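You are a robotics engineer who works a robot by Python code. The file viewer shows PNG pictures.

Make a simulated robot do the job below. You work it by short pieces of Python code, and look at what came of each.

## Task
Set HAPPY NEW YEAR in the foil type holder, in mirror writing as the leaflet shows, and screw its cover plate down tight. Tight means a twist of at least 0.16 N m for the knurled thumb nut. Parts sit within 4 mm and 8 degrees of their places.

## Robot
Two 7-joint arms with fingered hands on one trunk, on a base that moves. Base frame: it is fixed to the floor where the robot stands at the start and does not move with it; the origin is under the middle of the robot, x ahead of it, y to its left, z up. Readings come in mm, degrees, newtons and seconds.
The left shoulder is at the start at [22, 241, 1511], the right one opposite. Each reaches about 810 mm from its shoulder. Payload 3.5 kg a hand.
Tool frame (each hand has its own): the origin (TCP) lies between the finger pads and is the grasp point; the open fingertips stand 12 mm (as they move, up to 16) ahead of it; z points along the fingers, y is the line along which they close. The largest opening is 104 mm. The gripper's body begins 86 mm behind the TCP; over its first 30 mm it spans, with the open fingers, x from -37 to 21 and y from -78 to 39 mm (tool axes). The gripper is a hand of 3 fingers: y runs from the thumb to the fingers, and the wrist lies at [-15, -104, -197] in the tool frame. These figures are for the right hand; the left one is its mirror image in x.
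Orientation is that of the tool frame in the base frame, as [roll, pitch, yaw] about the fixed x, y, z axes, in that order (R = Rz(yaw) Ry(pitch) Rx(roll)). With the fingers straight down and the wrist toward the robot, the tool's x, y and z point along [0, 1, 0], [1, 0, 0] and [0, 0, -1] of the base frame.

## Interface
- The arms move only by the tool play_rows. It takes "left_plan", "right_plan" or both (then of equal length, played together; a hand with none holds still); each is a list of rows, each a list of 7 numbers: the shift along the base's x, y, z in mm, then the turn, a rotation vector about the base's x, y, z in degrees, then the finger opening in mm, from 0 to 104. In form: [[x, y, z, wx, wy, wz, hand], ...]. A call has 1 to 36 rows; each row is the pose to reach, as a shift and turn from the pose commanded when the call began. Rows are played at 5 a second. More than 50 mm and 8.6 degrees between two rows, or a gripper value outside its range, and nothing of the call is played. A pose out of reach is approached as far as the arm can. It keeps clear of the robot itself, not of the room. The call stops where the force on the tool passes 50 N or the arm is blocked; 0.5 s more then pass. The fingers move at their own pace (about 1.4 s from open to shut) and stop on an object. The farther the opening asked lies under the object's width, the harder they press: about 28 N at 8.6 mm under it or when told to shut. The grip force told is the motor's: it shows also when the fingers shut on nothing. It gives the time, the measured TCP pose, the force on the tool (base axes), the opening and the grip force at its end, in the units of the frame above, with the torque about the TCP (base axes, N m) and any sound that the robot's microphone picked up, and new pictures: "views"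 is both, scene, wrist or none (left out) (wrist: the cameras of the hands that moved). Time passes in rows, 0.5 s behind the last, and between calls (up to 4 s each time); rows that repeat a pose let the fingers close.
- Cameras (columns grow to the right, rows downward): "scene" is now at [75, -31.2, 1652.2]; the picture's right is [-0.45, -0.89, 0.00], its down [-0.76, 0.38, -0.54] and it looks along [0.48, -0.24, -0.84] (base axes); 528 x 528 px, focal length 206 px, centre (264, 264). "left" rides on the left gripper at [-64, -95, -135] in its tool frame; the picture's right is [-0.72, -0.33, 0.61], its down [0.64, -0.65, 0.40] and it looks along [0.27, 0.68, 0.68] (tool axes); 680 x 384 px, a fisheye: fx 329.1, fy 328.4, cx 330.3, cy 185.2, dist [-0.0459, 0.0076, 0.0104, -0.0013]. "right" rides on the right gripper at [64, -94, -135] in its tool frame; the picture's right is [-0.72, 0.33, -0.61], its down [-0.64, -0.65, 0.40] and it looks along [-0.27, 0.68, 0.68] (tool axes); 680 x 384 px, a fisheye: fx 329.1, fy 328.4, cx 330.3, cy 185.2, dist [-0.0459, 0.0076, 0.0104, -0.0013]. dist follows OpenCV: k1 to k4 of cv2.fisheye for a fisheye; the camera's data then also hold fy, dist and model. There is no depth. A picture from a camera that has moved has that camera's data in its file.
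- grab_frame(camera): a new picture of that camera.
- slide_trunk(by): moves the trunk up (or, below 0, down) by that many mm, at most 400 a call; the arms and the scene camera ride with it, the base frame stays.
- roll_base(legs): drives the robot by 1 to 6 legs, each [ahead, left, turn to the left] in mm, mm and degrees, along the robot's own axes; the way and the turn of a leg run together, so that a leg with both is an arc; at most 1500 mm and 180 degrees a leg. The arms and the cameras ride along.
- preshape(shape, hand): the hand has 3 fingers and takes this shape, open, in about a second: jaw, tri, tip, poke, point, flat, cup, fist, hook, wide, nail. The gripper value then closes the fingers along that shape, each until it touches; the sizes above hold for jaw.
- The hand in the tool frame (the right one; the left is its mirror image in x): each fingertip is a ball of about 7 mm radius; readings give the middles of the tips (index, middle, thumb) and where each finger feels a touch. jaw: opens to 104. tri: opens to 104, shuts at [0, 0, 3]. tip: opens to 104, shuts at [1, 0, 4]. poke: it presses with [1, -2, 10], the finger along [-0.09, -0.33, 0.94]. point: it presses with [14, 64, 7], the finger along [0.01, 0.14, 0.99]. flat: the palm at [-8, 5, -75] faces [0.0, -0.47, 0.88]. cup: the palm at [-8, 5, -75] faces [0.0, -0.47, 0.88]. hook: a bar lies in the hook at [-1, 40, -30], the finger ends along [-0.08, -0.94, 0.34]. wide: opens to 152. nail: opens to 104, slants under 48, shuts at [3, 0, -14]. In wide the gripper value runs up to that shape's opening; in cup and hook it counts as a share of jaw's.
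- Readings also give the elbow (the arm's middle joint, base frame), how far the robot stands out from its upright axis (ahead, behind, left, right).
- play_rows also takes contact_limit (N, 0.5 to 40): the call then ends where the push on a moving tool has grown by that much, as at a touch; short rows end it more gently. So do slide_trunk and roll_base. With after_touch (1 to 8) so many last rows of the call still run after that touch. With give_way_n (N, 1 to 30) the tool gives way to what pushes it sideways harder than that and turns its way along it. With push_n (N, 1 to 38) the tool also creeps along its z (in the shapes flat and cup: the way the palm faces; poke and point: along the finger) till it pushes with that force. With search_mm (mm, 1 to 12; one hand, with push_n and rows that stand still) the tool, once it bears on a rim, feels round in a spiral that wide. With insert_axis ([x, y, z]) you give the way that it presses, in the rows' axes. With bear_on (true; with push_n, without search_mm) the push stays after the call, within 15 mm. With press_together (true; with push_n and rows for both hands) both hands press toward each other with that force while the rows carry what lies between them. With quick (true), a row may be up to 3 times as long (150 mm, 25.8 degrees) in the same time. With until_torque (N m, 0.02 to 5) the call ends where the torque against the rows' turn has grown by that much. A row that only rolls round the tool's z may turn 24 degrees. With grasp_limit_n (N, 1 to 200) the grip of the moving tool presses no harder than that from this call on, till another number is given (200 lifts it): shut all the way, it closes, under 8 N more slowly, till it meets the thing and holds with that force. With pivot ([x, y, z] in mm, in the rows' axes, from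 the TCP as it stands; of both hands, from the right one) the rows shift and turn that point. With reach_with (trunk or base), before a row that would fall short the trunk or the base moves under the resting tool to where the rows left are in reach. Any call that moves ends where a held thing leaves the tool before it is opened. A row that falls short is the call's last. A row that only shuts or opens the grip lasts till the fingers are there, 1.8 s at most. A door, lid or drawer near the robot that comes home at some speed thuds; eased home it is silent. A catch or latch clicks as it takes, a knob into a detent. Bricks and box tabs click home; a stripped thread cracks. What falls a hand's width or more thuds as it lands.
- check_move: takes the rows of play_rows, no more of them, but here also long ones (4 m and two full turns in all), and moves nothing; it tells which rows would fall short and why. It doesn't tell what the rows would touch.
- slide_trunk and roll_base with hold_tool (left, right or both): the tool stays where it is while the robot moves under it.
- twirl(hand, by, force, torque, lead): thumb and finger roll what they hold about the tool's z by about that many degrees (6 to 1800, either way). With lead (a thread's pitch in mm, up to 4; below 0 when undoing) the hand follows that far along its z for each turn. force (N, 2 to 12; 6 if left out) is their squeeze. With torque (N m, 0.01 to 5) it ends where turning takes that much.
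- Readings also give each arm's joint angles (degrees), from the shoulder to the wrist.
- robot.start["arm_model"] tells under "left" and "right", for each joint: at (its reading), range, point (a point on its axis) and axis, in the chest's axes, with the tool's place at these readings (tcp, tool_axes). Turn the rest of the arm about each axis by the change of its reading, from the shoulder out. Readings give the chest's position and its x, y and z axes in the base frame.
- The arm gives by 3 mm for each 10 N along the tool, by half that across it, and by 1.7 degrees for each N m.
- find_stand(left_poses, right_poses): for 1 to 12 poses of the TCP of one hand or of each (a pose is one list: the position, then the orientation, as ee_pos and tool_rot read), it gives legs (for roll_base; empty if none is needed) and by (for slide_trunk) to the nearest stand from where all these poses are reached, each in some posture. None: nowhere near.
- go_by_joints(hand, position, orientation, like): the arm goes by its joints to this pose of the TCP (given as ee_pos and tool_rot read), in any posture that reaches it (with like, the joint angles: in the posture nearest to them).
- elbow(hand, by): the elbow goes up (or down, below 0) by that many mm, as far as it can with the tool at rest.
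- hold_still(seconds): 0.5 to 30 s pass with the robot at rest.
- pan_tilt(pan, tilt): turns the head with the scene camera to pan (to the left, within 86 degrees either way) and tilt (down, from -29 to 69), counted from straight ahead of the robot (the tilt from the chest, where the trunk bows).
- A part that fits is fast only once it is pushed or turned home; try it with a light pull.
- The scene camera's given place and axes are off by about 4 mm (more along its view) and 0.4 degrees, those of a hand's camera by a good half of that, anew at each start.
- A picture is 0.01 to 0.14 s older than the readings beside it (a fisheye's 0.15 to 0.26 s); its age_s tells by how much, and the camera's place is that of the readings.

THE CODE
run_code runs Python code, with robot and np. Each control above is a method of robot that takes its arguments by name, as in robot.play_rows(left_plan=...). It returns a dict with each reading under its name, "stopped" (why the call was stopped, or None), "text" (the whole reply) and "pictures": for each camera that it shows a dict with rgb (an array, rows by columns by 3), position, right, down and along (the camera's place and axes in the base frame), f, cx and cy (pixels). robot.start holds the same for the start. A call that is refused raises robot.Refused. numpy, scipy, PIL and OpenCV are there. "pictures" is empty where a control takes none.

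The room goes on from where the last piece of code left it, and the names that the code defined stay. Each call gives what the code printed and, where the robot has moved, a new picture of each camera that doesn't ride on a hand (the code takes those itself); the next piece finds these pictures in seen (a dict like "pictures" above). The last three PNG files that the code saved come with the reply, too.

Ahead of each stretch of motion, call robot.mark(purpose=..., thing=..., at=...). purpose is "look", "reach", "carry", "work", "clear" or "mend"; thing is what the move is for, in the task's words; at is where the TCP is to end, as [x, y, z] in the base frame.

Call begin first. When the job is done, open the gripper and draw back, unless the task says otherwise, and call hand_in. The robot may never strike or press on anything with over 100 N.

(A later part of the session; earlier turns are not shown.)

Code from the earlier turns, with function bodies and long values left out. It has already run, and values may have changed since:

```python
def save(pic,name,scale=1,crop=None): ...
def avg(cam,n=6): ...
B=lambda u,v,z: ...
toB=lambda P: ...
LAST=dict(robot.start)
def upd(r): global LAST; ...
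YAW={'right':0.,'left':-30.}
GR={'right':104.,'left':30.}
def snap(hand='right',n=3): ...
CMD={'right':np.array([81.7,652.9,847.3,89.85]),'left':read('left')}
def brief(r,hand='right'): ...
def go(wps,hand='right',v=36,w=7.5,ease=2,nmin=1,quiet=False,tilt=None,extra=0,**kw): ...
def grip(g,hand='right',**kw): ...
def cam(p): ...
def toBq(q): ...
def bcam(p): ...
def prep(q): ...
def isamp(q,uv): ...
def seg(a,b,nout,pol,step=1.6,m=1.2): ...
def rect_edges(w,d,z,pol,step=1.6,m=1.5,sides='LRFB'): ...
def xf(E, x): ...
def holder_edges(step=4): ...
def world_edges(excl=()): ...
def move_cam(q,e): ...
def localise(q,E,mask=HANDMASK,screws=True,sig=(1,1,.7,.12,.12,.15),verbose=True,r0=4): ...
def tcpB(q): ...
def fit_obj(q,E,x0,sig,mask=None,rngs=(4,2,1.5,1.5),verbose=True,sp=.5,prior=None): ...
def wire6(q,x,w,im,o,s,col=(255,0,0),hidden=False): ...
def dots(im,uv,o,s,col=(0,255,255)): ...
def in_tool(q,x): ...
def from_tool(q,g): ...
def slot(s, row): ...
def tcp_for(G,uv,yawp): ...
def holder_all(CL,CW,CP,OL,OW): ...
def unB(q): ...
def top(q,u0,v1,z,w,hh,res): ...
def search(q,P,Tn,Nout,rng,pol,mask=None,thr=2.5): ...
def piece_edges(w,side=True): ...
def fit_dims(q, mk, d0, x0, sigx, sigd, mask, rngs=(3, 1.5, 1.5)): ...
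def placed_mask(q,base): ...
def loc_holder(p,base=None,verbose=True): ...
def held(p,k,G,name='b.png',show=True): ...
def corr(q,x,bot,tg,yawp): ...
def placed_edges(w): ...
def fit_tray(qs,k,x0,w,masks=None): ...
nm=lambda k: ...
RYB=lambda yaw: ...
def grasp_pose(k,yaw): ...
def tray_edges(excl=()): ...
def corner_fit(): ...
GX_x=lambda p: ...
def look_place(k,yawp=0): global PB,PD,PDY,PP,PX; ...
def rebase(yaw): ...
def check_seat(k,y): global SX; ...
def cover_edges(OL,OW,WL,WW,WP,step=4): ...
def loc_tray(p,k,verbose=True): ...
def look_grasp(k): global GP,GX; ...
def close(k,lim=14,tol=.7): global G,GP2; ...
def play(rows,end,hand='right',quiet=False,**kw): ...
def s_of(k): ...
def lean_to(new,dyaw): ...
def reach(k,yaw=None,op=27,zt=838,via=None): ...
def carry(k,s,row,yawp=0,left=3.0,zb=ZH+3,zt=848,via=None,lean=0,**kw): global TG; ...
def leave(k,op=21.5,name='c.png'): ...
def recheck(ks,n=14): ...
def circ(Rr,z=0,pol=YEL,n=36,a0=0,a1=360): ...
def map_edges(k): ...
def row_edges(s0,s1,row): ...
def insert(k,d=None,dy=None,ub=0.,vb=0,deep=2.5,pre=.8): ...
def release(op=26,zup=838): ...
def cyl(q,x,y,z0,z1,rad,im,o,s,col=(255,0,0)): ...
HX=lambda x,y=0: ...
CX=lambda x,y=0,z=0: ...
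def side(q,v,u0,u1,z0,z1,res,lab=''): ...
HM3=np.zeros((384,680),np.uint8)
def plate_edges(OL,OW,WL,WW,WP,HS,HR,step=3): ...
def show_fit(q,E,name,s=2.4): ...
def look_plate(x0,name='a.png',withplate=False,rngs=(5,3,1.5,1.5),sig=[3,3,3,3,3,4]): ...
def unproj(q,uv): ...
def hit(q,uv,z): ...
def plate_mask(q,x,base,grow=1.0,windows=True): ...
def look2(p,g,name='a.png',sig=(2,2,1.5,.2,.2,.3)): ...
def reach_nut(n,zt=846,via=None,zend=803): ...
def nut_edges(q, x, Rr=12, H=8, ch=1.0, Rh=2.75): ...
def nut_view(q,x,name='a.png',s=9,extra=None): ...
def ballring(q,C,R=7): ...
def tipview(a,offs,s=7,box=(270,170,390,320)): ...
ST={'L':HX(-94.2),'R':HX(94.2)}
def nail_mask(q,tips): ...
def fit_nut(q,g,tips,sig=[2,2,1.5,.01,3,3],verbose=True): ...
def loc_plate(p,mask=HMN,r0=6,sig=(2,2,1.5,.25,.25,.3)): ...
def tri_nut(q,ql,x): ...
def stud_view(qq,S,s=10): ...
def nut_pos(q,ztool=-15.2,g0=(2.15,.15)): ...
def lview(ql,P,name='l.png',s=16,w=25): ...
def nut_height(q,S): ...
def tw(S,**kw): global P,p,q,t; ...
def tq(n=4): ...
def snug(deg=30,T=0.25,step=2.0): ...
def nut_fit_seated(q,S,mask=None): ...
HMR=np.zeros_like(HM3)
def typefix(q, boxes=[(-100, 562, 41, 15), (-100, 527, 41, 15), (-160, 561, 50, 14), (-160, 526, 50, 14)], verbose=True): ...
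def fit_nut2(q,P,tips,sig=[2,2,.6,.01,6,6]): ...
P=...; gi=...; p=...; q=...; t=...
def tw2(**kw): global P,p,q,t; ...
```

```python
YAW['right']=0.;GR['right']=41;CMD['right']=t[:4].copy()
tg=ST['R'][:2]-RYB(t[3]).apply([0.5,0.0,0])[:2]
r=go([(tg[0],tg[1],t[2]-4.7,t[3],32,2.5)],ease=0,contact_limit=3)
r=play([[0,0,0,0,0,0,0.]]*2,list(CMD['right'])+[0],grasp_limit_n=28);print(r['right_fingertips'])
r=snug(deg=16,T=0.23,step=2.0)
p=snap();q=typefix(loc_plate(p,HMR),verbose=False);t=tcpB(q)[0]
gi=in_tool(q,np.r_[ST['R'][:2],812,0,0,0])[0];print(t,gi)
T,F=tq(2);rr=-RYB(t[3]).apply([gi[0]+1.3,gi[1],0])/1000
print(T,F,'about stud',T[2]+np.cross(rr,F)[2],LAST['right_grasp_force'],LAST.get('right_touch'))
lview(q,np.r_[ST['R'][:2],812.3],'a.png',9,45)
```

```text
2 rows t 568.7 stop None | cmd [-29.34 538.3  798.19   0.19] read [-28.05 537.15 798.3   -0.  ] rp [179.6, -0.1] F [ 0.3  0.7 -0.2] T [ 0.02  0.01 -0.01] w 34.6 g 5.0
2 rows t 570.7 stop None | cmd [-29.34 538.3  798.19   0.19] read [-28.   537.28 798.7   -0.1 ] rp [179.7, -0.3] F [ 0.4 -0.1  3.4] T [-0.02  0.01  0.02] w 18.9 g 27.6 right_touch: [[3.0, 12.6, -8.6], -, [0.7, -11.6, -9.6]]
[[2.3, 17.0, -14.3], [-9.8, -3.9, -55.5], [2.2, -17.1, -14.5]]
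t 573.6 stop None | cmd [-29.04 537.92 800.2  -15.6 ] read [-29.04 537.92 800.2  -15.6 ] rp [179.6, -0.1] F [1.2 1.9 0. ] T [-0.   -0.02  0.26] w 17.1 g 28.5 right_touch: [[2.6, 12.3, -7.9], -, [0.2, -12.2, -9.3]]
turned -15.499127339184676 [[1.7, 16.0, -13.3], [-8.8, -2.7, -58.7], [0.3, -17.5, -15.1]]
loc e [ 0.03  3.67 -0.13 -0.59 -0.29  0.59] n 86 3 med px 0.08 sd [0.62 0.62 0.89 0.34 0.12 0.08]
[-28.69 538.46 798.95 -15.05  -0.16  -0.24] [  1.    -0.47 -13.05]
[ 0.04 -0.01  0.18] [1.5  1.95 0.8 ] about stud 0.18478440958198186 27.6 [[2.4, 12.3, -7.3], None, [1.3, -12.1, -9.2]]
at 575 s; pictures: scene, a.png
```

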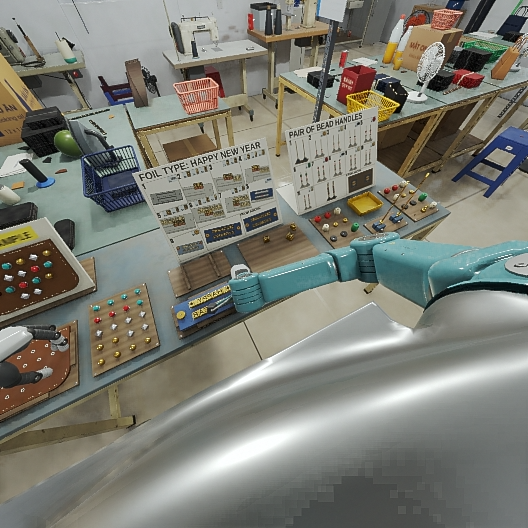

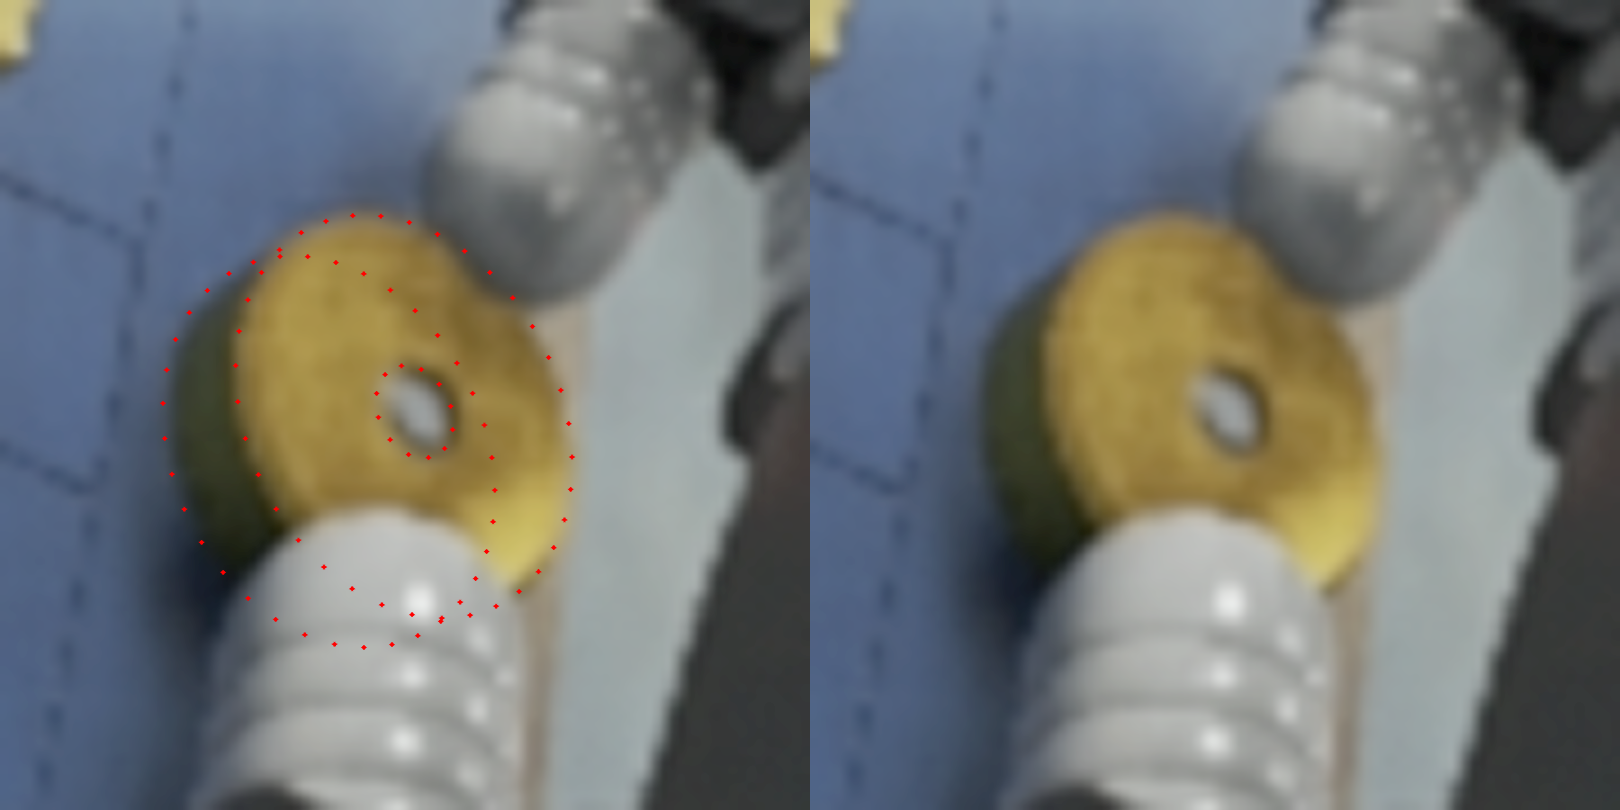

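```python
r=snug(deg=8,T=0.08,step=2.0)
T1=toB(np.array(r['right_ft_torque']))
p=snap();q=typefix(loc_plate(p,HMR),verbose=False);t=tcpB(q)[0]
gi=in_tool(q,np.r_[ST['R'][:2],812,0,0,0])[0];print(t,gi)
T,F=tq(2);rr=-RYB(t[3]).apply([gi[0]+1.3,gi[1],0])/1000
print(T1,T,F,'about stud',T[2]+np.cross(rr,F)[2],LAST['right_grasp_force'],LAST.get('right_touch'))
lview(q,np.r_[ST['R'][:2],812.3],'a.png',9,45)
```

```text
t 575.6 stop stopped in row 3 (right hand): the torque grew by the amount asked; the commanded pose is now the measured one | cmd [-28.51 537.71 800.2  -17.9 ] read [-28.51 537.71 800.2  -17.9 ] rp [179.5, -0.1] F [1.6 1.1 0.5] T [-0.01 -0.    0.23] w 16.7 g 28.1 right_touch: [[1.9, 11.9, -7.9], -, [3.2, -12.0, -8.7]]
turned -2.3001745436473833 [[2.8, 15.8, -13.1], [-8.8, -2.7, -58.7], [1.1, -16.6, -15.2]]
loc e [-2.6   2.64 -0.01 -0.07 -0.36  0.29] n 62 4 med px 0.19 sd [0.63 0.34 0.51 0.19 0.11 0.08]
[-28.21 538.44 799.07 -17.56   0.32  -0.33] [  1.46  -0.53 -12.94]
[-0.01 -0.    0.23] [0.   0.   0.26] [ 1.12  0.05 -0.15] about stud 0.25549800856080057 27.7 [[2.0, 12.1, -7.8], None, [3.0, -12.4, -8.5]]
at 577 s; pictures: scene, a.png
```

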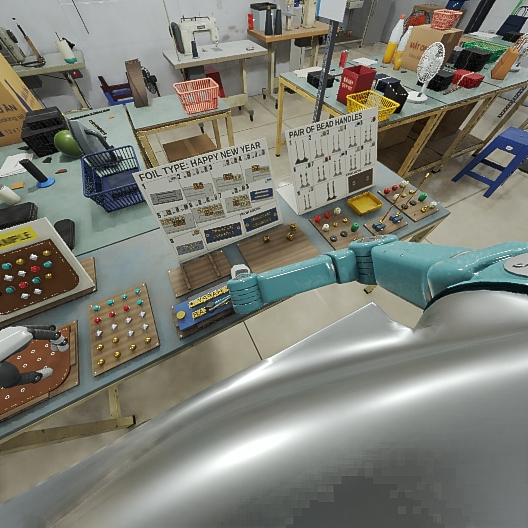

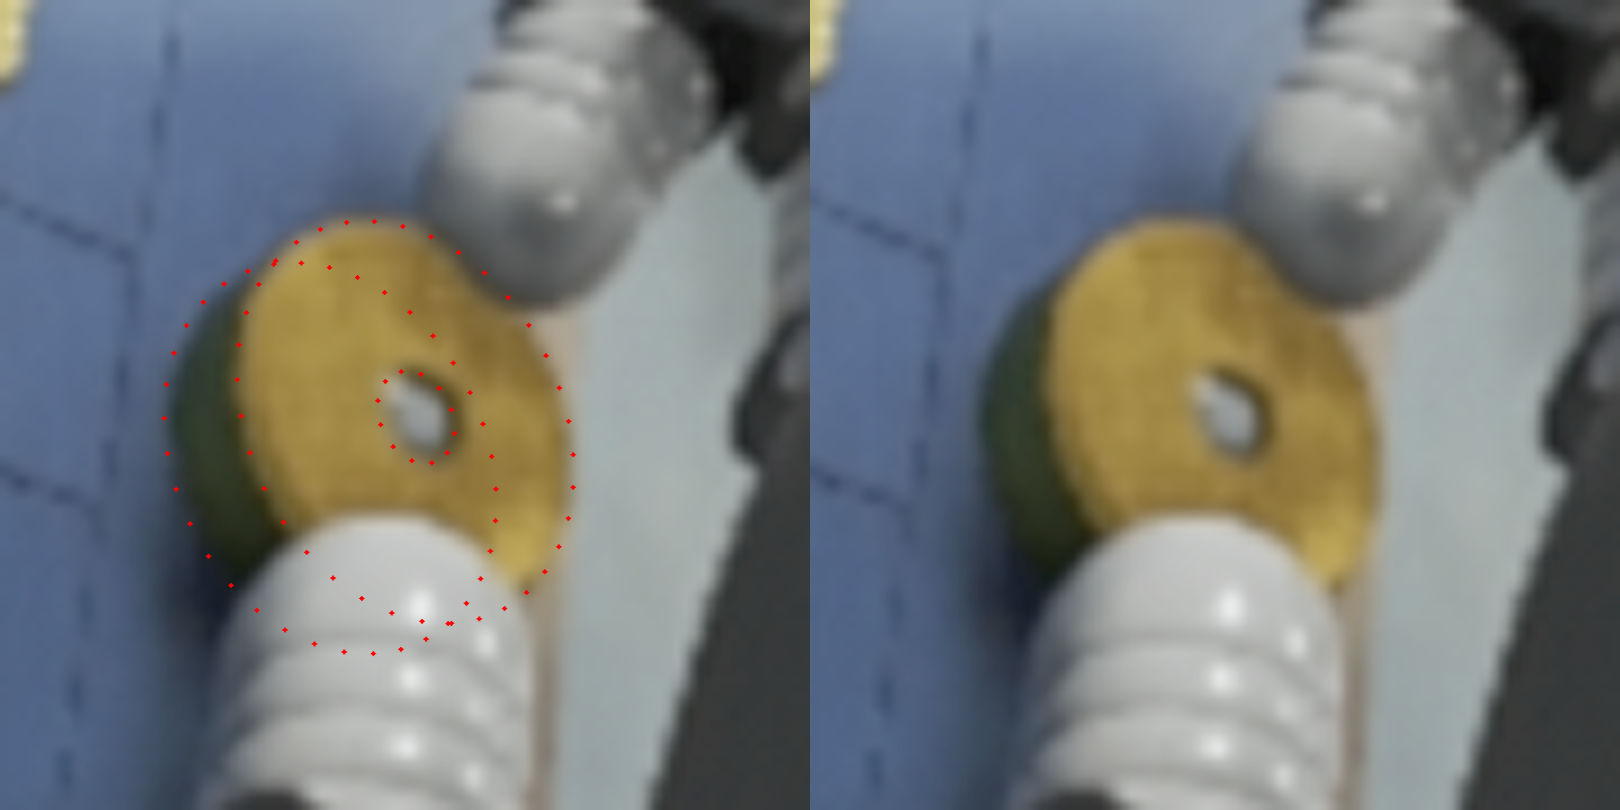

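```python
CMD['right']=t[:4].copy();YAW['right']=t[3];GR['right']=0
robot.mark(purpose='clear',thing='thumb nut',at=[float(a) for a in B(30,520,910)])
r=play([[0,0,0,0,0,0,33.]],list(CMD['right'])+[33])
r=go([(t[0],t[1],t[2]+16,t[3],34,8),(t[0]+8,t[1],845,t[3]+4,45,18),(30,520,910,0,90,28)],extra=2)
p=snap(n=5);save(p['rgb'],'b.png',2)
q=loc_plate(p,HM3);t=tcpB(q)[0];print(t)
save(top(q,-245,590,812.6,240,105,6),'a.png')
pl=avg('left',6); save(pl,'l.png',4,(330,0,600,160))
```

```text
1 rows t 578.0 stop None | cmd [-28.21 538.44 799.07 -17.56] read [-28.87 537.78 800.2  -18.3 ] rp [179.6, -0.1] F [-0.2 -0.7  1.2] T [ 0.02 -0.04  0.  ] w 32.4 g 0.1
11 rows t 580.4 stop None | cmd [ 30. 520. 910.   0.] read [ 31.45 517.05 911.8   -1.  ] rp [179.5, -0.3] F [ 0.4 -1.   0.2] T [-0.01  0.01 -0.02] w 90.6 g 0.1
loc e [-1.09  1.84 -0.28 -0.28 -0.31  0.53] n 184 6 med px 0.11 sd [0.72 0.56 0.7  0.16 0.13 0.07]
[ 28.87 518.41 910.16  -0.39   0.33  -0.02]
at 580 s; pictures: scene, b.png, a.png, l.png
```

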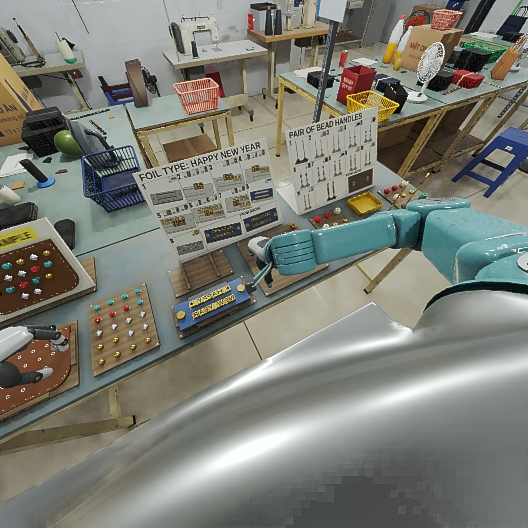

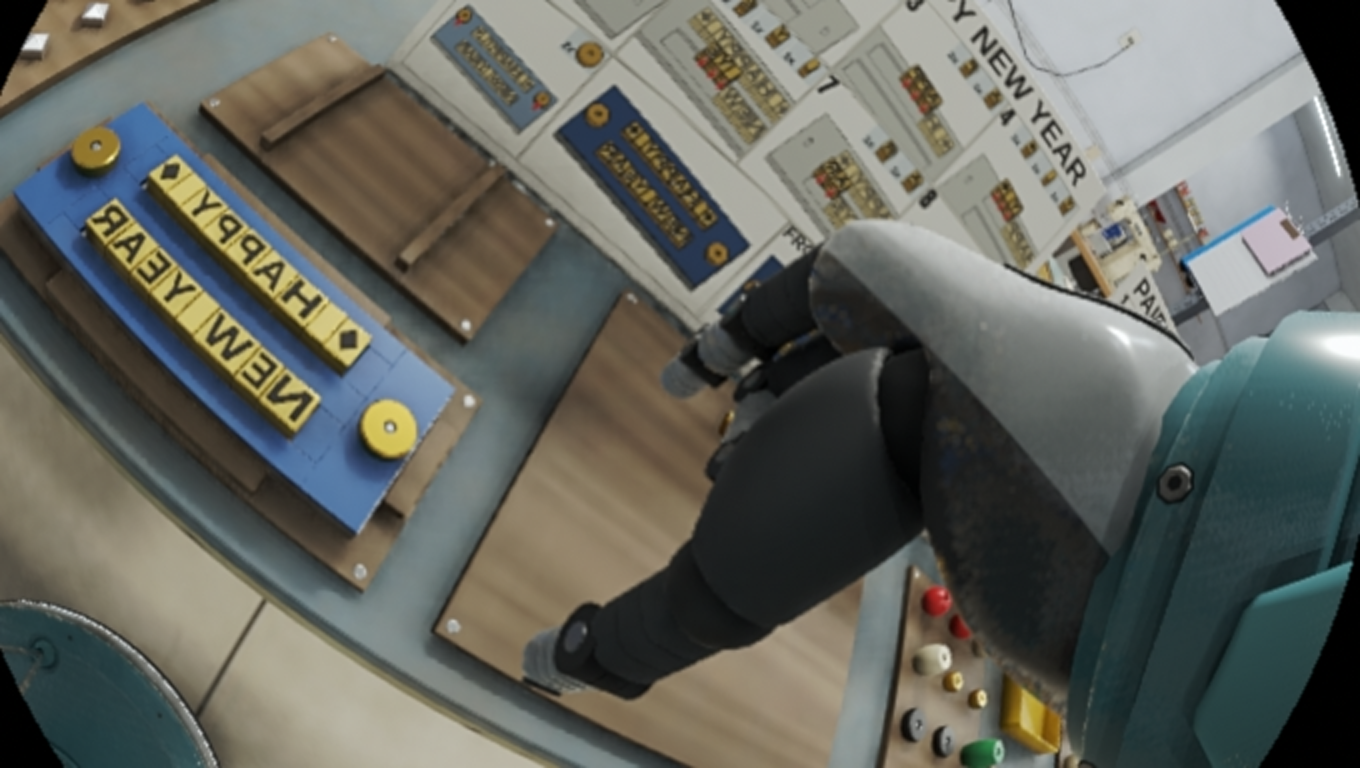

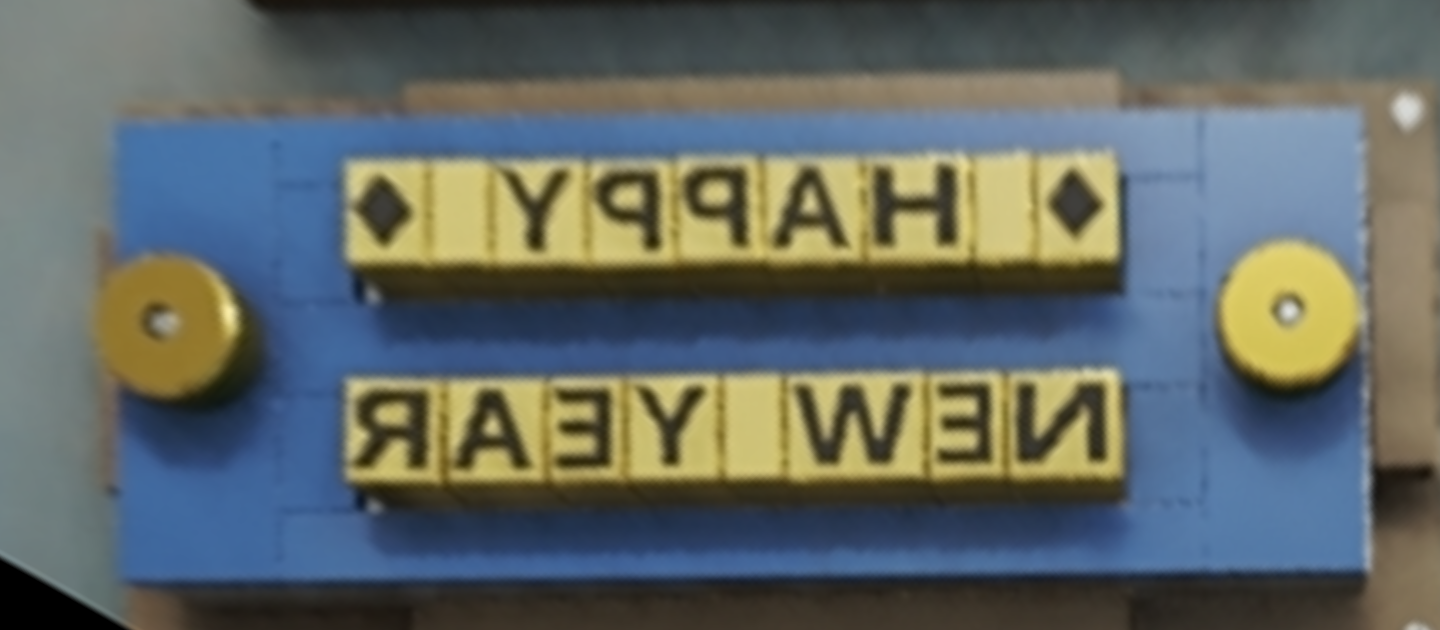

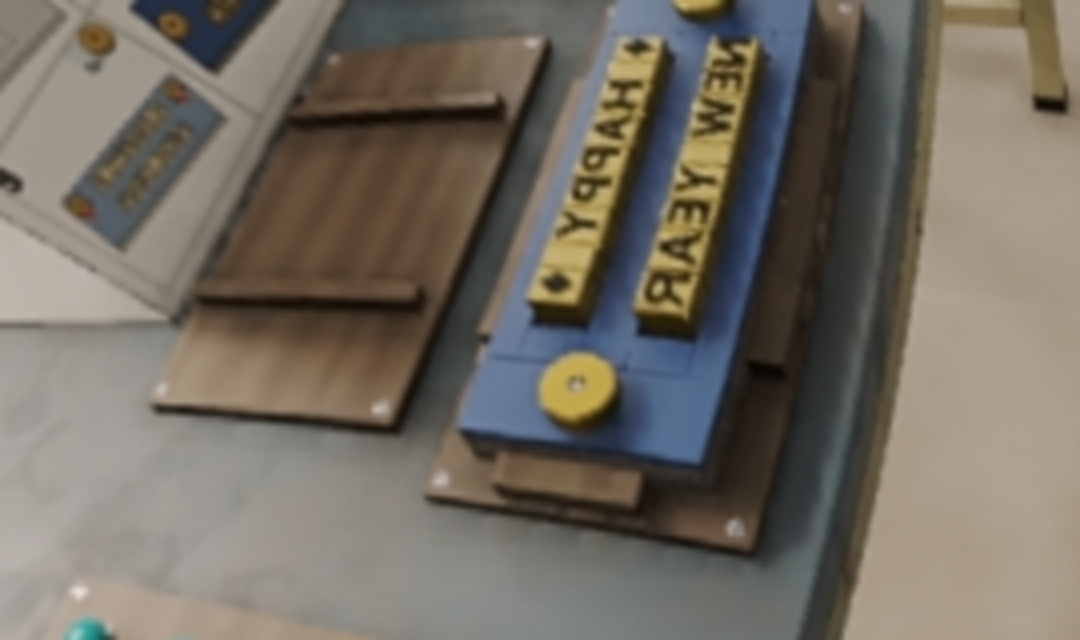

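Request:
hand_in()

```text
Handed in.
```

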